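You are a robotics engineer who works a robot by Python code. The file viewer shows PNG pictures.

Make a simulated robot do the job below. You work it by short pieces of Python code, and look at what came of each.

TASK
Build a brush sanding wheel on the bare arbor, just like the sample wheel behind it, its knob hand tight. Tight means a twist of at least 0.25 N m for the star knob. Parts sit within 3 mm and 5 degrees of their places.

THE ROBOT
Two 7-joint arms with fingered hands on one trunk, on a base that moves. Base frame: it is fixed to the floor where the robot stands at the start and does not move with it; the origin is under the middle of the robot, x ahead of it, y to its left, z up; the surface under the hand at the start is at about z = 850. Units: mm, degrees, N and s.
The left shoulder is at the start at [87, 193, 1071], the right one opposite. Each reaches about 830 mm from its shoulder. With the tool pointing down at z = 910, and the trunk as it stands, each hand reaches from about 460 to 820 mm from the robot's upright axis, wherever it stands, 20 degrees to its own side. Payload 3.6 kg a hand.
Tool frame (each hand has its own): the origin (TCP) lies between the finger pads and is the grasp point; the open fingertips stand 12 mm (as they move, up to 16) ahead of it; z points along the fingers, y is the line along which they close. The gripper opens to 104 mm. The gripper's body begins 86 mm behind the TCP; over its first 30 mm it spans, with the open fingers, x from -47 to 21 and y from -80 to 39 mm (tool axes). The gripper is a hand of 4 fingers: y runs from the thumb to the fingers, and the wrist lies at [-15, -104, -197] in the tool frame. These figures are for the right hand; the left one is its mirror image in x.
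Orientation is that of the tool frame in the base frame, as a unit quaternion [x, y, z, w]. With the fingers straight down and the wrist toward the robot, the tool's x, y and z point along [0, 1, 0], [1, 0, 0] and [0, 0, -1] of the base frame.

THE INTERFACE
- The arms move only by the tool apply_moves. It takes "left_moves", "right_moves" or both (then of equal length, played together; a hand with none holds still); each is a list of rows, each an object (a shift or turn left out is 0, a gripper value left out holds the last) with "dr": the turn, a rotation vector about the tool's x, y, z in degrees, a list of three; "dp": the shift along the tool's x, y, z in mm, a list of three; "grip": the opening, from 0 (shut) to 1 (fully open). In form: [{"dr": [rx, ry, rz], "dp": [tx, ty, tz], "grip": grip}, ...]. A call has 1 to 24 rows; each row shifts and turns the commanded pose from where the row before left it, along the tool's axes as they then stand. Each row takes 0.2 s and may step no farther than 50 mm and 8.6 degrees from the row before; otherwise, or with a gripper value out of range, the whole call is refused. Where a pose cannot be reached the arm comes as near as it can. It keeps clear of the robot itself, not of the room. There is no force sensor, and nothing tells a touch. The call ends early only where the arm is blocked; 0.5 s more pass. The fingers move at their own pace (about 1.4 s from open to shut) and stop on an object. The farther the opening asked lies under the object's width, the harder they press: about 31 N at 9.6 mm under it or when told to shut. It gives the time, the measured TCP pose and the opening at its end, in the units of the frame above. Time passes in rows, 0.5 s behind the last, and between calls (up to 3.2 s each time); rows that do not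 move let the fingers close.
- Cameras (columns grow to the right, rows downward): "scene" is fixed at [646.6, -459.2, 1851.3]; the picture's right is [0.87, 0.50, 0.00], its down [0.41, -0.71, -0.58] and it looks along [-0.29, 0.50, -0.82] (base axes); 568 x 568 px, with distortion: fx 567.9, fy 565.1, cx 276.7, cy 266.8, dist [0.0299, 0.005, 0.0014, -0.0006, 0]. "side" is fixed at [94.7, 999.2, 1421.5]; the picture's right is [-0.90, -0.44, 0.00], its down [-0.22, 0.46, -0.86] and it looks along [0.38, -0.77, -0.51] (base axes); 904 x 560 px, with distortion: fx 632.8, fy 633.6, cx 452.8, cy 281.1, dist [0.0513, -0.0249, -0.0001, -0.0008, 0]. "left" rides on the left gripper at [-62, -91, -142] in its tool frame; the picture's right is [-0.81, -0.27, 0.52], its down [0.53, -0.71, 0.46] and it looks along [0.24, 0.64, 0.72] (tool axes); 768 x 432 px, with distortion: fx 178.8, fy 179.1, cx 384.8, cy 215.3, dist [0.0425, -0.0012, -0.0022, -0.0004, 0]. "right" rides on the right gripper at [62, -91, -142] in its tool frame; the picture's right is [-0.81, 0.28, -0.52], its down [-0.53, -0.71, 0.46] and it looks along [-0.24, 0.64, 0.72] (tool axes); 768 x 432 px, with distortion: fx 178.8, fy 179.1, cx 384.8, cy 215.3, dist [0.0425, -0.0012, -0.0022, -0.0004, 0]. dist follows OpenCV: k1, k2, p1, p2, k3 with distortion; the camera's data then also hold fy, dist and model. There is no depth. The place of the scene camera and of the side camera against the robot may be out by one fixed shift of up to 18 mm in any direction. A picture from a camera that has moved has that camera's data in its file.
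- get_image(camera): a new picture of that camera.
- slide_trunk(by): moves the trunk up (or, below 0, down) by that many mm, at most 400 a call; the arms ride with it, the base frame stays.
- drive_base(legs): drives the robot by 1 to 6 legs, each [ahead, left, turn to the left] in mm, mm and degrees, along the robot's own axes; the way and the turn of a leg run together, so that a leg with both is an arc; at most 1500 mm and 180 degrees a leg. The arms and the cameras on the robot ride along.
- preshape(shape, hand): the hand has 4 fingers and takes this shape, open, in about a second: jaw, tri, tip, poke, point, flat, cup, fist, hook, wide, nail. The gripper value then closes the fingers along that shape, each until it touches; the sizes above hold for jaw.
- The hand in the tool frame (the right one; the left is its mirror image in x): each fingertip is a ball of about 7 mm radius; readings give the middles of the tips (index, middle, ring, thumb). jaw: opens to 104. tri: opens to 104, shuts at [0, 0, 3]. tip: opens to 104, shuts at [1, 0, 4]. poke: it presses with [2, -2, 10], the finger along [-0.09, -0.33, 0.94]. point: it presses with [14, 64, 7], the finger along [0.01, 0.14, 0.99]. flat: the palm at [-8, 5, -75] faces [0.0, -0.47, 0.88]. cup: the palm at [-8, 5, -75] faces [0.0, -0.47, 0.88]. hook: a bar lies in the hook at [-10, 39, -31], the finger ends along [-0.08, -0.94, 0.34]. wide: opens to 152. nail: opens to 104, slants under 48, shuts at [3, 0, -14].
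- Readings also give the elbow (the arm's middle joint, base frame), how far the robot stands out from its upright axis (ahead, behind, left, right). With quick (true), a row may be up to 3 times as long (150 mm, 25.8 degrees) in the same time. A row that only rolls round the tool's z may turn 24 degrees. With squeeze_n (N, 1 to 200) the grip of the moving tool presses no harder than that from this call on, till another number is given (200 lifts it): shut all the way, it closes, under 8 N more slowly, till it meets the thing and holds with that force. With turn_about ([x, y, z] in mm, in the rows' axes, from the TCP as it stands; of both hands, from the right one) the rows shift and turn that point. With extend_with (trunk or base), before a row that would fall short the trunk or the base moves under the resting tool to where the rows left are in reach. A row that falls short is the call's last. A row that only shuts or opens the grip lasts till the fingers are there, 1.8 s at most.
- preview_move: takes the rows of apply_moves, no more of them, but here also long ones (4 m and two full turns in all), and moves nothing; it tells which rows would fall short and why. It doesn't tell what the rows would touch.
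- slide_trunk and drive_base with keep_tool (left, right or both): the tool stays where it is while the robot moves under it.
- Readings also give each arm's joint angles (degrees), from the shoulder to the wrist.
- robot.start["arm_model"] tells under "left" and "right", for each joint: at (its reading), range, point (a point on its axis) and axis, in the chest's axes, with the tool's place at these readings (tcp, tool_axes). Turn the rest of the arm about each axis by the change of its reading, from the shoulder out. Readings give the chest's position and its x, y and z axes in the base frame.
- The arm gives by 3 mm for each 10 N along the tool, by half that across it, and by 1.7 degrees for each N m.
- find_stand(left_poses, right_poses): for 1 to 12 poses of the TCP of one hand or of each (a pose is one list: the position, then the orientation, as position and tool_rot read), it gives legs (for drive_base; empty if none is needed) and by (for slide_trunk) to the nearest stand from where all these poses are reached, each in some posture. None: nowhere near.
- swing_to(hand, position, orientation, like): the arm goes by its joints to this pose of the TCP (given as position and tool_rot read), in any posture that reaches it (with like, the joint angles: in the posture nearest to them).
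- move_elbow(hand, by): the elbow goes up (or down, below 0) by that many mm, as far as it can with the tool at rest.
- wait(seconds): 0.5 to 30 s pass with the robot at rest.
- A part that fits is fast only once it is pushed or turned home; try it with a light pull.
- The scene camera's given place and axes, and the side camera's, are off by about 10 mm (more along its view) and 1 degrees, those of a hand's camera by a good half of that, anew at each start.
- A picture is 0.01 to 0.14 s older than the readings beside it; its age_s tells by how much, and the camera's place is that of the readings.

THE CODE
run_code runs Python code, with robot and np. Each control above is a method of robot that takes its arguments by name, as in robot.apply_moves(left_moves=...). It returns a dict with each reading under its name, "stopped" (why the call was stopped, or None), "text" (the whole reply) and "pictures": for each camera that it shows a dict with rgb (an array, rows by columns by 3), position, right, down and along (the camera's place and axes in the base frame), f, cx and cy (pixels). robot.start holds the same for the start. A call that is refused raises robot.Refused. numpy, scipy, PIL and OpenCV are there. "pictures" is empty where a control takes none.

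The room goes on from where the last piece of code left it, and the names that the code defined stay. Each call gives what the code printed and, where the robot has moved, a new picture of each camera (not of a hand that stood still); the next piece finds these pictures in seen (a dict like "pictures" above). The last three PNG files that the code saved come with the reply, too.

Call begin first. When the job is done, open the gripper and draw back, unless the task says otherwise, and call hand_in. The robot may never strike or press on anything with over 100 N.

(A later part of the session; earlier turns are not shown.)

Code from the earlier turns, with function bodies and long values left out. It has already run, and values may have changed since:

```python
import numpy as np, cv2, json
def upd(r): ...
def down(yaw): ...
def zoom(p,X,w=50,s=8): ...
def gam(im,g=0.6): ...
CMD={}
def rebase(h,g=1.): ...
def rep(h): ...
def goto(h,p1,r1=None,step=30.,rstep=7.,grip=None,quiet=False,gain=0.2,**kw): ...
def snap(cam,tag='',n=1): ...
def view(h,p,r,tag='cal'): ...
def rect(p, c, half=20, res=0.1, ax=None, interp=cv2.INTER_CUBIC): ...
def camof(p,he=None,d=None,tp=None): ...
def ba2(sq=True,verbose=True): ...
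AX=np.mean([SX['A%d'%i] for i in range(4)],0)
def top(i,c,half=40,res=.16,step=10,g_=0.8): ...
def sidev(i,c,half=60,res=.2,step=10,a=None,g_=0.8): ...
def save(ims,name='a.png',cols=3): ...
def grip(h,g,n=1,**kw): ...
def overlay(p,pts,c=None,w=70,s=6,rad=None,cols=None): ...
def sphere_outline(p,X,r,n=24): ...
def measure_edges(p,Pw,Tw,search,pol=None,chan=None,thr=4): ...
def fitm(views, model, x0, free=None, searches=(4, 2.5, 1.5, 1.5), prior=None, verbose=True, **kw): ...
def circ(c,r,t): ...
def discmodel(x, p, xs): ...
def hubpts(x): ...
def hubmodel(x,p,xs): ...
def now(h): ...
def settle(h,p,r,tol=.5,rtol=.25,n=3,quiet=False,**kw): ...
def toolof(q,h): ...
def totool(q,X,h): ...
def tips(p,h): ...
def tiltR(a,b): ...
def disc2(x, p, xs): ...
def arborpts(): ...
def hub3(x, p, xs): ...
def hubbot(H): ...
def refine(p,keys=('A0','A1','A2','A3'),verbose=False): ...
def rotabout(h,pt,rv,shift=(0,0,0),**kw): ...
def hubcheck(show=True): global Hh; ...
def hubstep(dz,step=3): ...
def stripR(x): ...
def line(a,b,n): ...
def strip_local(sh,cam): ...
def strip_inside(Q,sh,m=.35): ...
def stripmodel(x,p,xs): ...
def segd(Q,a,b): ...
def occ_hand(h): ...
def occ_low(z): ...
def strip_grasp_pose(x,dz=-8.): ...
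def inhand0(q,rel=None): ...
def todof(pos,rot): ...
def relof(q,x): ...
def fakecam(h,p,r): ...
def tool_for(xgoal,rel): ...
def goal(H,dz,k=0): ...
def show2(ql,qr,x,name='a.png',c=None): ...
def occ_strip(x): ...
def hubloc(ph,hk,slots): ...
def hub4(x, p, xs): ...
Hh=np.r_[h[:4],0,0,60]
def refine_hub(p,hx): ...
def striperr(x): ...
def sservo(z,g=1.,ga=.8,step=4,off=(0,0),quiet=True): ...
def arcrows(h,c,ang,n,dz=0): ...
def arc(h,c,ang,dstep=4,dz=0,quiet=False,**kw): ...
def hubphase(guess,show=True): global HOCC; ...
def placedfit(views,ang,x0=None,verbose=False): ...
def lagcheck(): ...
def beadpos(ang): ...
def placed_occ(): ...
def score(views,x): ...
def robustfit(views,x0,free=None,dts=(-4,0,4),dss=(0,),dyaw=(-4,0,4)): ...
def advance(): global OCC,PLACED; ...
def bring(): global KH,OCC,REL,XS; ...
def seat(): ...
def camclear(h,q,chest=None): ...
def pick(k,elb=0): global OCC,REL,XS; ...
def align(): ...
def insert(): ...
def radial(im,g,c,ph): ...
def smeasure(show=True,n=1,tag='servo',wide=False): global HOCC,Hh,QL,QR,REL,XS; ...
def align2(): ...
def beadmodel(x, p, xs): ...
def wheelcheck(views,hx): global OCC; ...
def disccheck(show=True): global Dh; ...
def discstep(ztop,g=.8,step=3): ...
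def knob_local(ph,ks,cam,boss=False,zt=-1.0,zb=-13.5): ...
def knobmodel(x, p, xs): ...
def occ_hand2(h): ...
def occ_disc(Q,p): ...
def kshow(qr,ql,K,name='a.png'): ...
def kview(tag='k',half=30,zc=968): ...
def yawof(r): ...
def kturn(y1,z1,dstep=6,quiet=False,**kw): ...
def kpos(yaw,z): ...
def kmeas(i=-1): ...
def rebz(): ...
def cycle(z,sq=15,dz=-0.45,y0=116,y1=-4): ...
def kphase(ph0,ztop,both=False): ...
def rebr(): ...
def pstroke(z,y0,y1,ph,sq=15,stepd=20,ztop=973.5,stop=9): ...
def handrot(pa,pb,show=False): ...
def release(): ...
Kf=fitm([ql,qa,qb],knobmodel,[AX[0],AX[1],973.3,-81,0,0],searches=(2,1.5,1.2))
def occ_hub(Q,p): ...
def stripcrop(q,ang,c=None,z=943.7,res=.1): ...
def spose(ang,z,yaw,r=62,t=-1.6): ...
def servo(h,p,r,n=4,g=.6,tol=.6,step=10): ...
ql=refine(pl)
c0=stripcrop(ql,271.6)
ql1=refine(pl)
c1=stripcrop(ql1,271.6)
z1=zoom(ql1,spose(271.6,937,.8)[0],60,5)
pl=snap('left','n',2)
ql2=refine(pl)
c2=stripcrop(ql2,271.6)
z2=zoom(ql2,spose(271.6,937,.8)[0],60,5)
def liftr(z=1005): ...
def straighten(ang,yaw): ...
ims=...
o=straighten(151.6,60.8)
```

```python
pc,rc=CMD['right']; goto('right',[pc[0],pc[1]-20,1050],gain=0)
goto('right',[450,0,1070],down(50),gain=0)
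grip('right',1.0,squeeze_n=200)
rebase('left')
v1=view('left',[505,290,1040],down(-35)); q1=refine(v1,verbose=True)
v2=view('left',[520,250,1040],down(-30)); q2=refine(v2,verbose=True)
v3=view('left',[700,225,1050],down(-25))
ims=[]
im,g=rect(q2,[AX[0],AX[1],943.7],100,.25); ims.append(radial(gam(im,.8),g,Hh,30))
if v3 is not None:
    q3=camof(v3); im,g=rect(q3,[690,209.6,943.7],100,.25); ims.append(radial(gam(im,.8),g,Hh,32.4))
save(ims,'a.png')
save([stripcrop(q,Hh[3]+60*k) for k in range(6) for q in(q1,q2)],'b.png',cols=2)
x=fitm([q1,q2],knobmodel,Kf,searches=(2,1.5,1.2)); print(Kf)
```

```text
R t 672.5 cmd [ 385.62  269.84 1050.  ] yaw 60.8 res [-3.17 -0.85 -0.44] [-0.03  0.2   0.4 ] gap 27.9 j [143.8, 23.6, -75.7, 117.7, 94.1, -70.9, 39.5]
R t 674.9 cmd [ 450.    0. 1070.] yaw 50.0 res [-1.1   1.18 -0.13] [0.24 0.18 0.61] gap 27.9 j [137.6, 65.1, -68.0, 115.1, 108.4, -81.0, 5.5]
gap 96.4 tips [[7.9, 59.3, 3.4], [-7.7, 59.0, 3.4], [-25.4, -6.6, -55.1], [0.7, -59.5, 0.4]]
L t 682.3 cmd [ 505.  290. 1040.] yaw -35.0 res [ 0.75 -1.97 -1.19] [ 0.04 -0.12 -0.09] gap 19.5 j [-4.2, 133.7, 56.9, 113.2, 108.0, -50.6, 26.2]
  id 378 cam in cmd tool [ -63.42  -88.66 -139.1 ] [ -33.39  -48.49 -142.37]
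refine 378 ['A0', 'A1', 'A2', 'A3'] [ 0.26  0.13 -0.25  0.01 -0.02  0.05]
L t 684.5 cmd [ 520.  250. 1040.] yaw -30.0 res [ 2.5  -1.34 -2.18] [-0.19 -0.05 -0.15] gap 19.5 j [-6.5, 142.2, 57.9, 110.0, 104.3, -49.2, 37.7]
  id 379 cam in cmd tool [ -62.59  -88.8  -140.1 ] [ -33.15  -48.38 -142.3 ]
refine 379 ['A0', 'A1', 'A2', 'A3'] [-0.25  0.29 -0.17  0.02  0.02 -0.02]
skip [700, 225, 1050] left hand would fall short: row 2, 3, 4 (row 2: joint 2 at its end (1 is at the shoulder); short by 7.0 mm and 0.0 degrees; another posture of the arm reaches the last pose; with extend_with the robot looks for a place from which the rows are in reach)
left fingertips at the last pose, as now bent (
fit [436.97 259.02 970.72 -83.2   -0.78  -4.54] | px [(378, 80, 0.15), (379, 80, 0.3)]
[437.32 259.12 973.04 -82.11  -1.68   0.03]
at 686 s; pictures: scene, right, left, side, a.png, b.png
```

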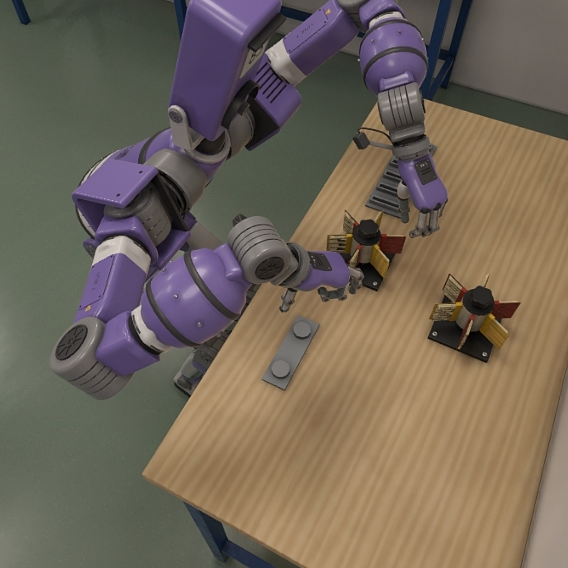

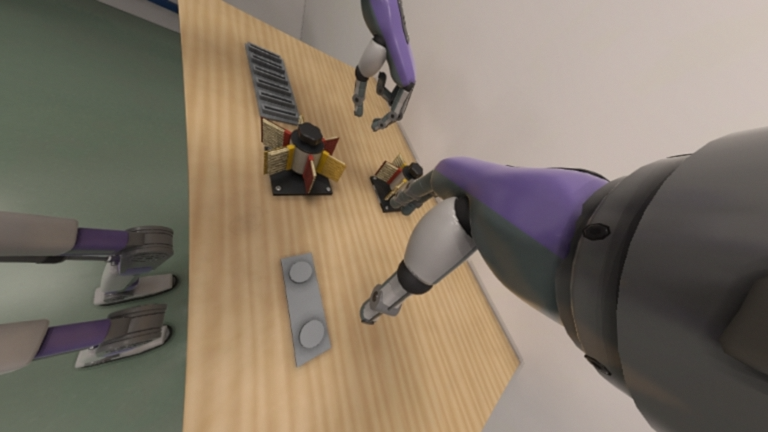

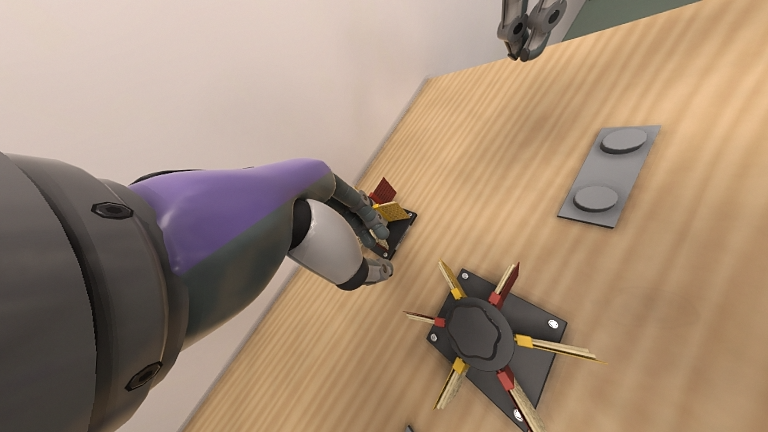

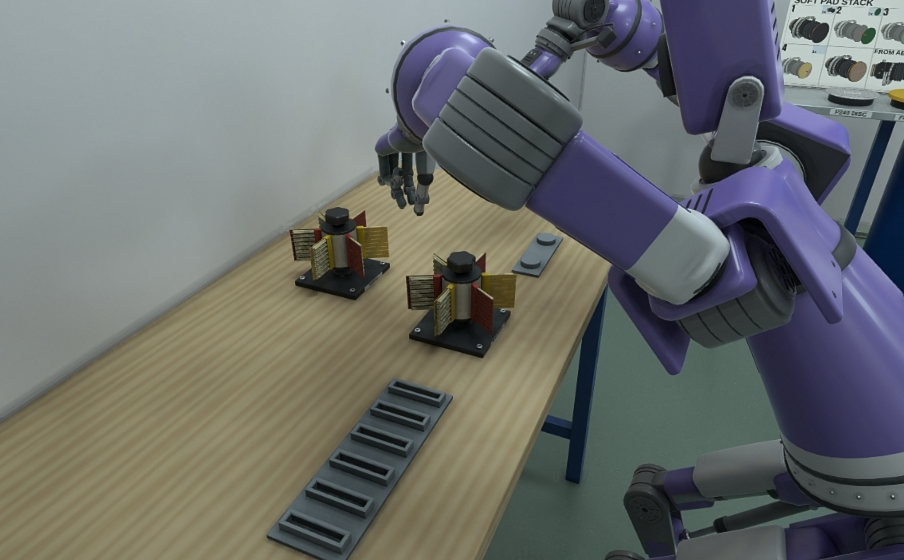

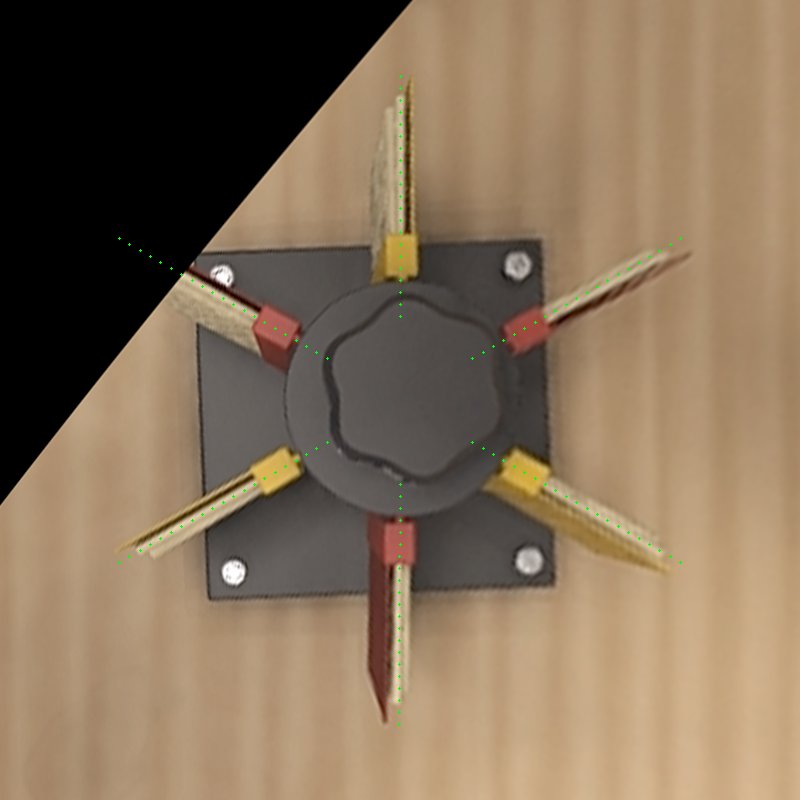

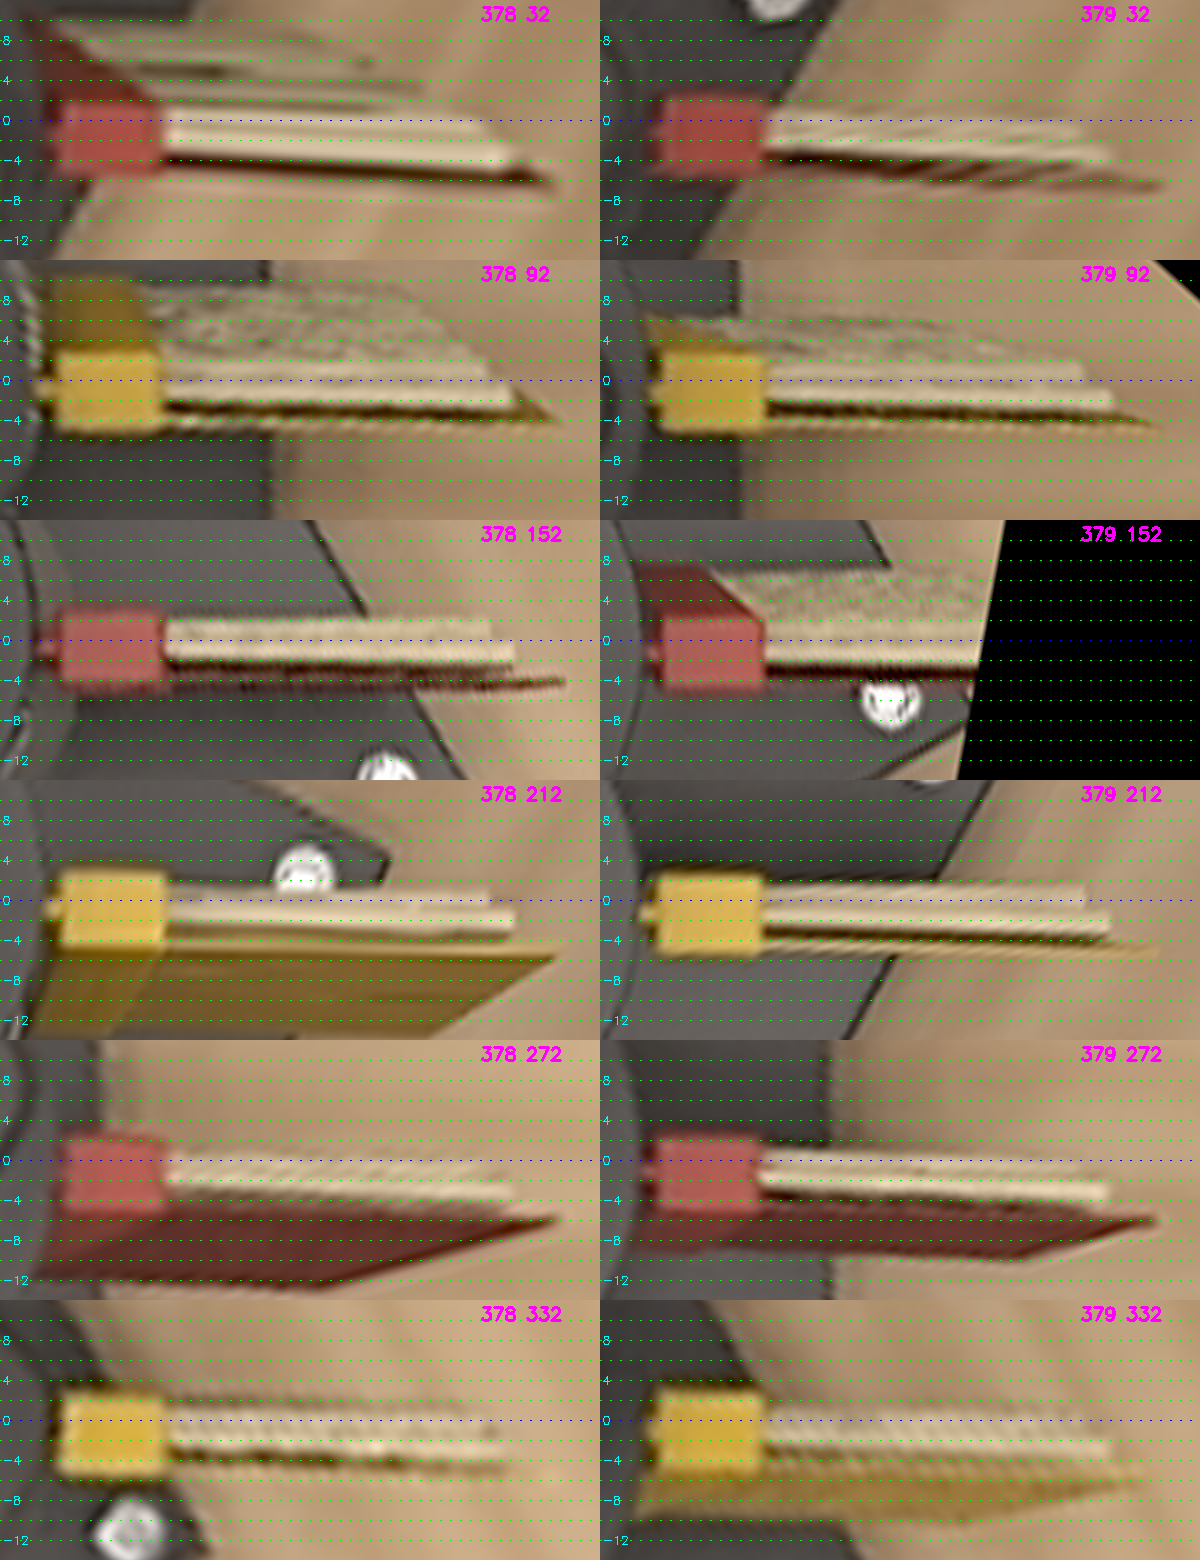

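```python
ps=snap('side','fin',6); qs=camof(ps)
rebase('left')
goto('left',[520,330,1075],down(-30),gain=0); vl=snap('left','fin',2); ql=refine(vl)
goto('left',[520,520,1090],down(-20),gain=0)
grip('left',1.0,squeeze_n=200)
upd(robot.wait(seconds=3))
pc=snap('scene','fin',6); qc=camof(pc); vl2=snap('left','fin',2); ql2=refine(vl2); vr=snap('right','fin',2); qr=refine(vr)
SA=[690,209.6]
save([sidev(qs,[AX[0],AX[1],915],95,.3,20),sidev(qs,[SA[0],SA[1],915],95,.3,20),sidev(qc,[AX[0],AX[1],915],95,.3,20),sidev(qc,[SA[0],SA[1],915],95,.3,20)],'a.png',cols=2)
x=fitm([ql,ql2,qr],knobmodel,Kf,free=[0,1,2,3],searches=(2,1.5,1.2))
rep('left'); rep('right')
```

```text
L t 691.0 cmd [ 520.  330. 1075.] yaw -30.0 res [-1.08 -1.13  3.  ] [ 0.02  0.1  -0.06] gap 19.5 j [-2.1, 130.7, 58.3, 106.9, 111.4, -58.1, 22.1]
L t 693.8 cmd [ 520.  520. 1090.] yaw -20.0 res [-1.95 -0.82  1.83] [-0.06  0.08 -0.2 ] gap 19.5 j [3.8, 111.7, 54.2, 95.4, 109.5, -72.1, 3.8]
gap 97.7 tips [[-9.3, 58.0, 3.1], [8.5, 58.9, 3.7], [25.0, -6.8, -54.7], [0.1, -59.5, 1.1]]
fit [437.81 259.6  972.19 -82.58  -1.68   0.03] | px [(381, 81, 0.44), (383, 82, 0.23), (384, 72, 0.16)]
L t 702.4 cmd [ 520.  520. 1090.] yaw -20.0 res [-2.01 -0.91  1.56] [ 0.04  0.1  -0.13] gap 97.7 j [3.8, 111.7, 54.2, 95.5, 109.3, -72.1, 4.0]
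R t 702.4 cmd [ 450.    0. 1070.] yaw 50.0 res [-0.89  1.07  0.54] [0.13 0.13 0.61] gap 96.4 j [140.8, 65.4, -71.7, 114.9, 109.3, -79.8, 5.0]
at 706 s; pictures: scene, left, side, a.png
```

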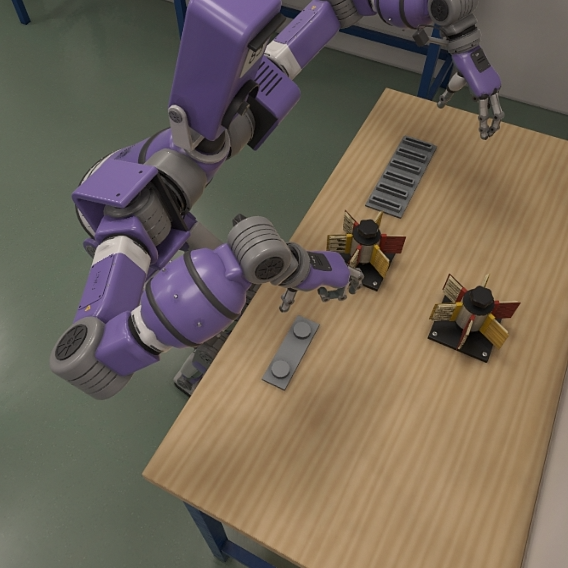

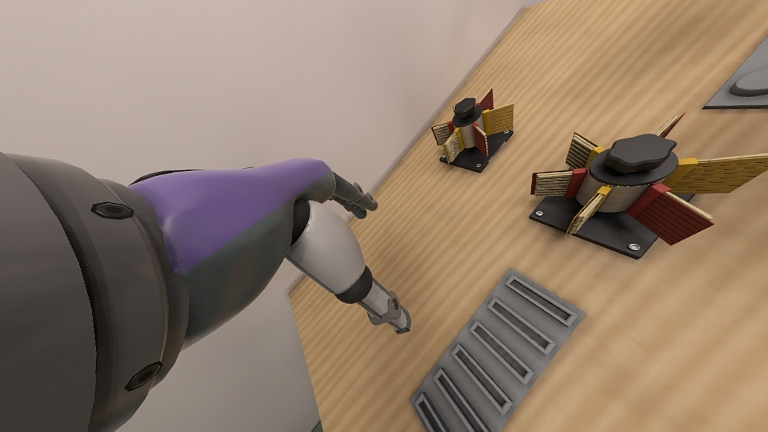

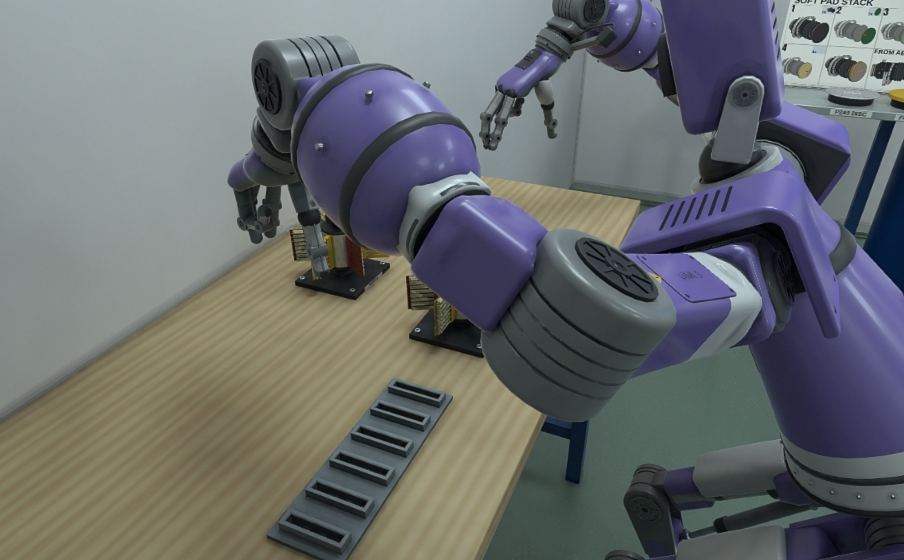

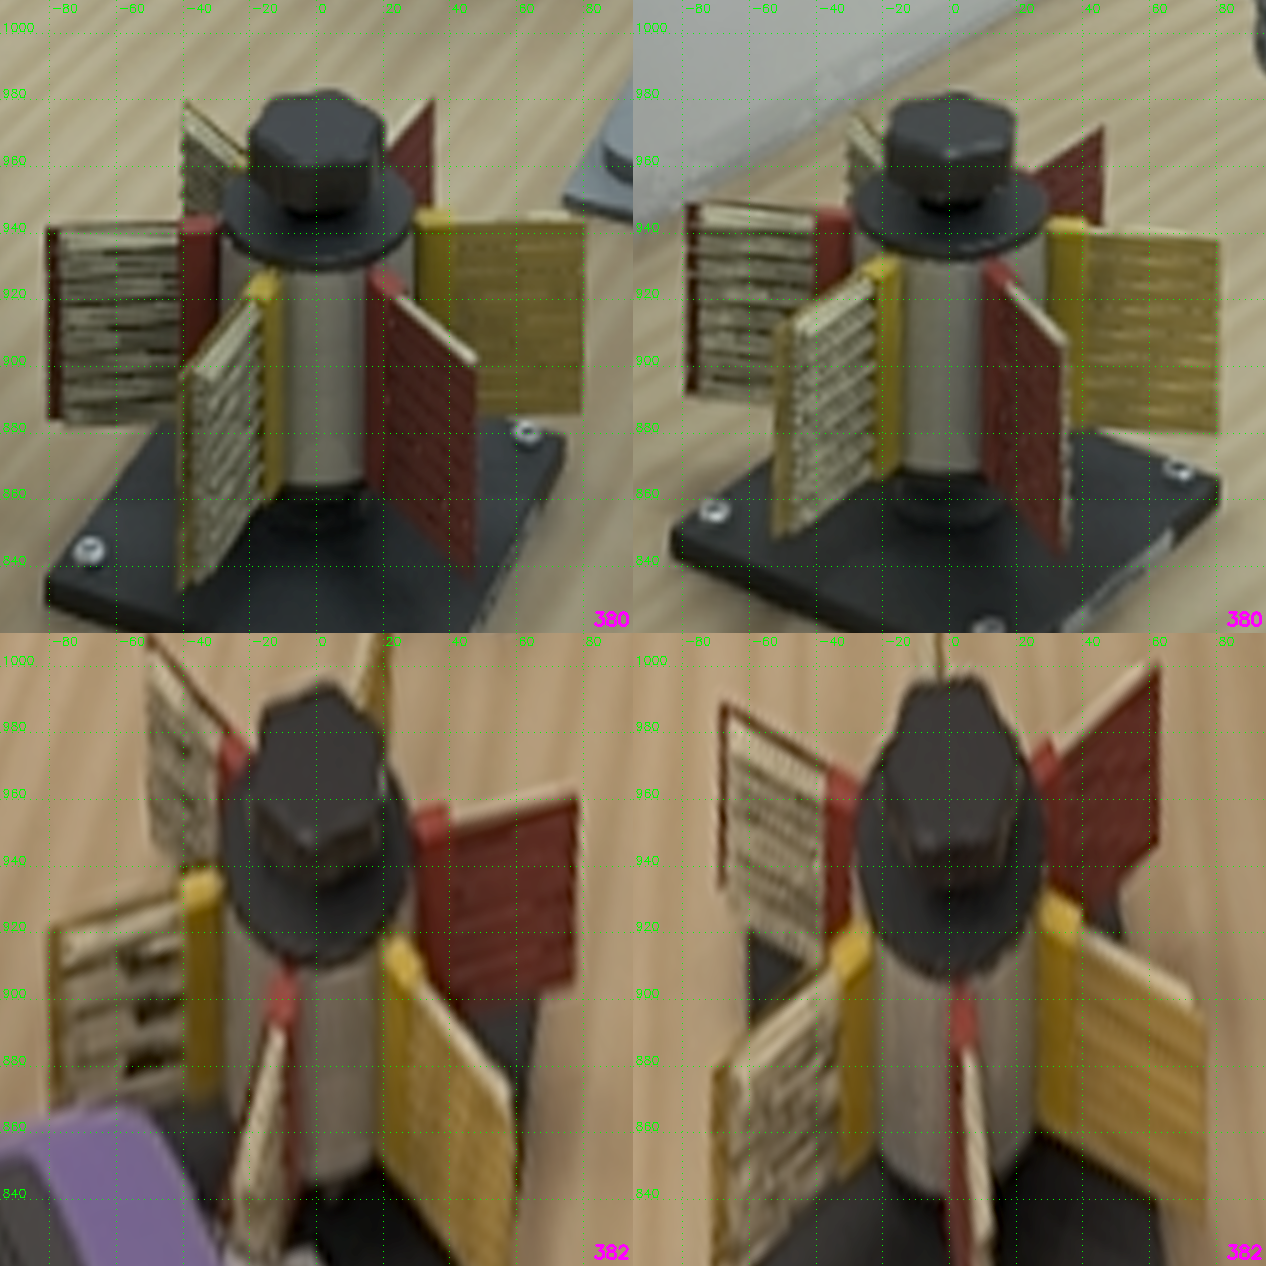

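Request:
hand_in()

```text
Handed in.
```

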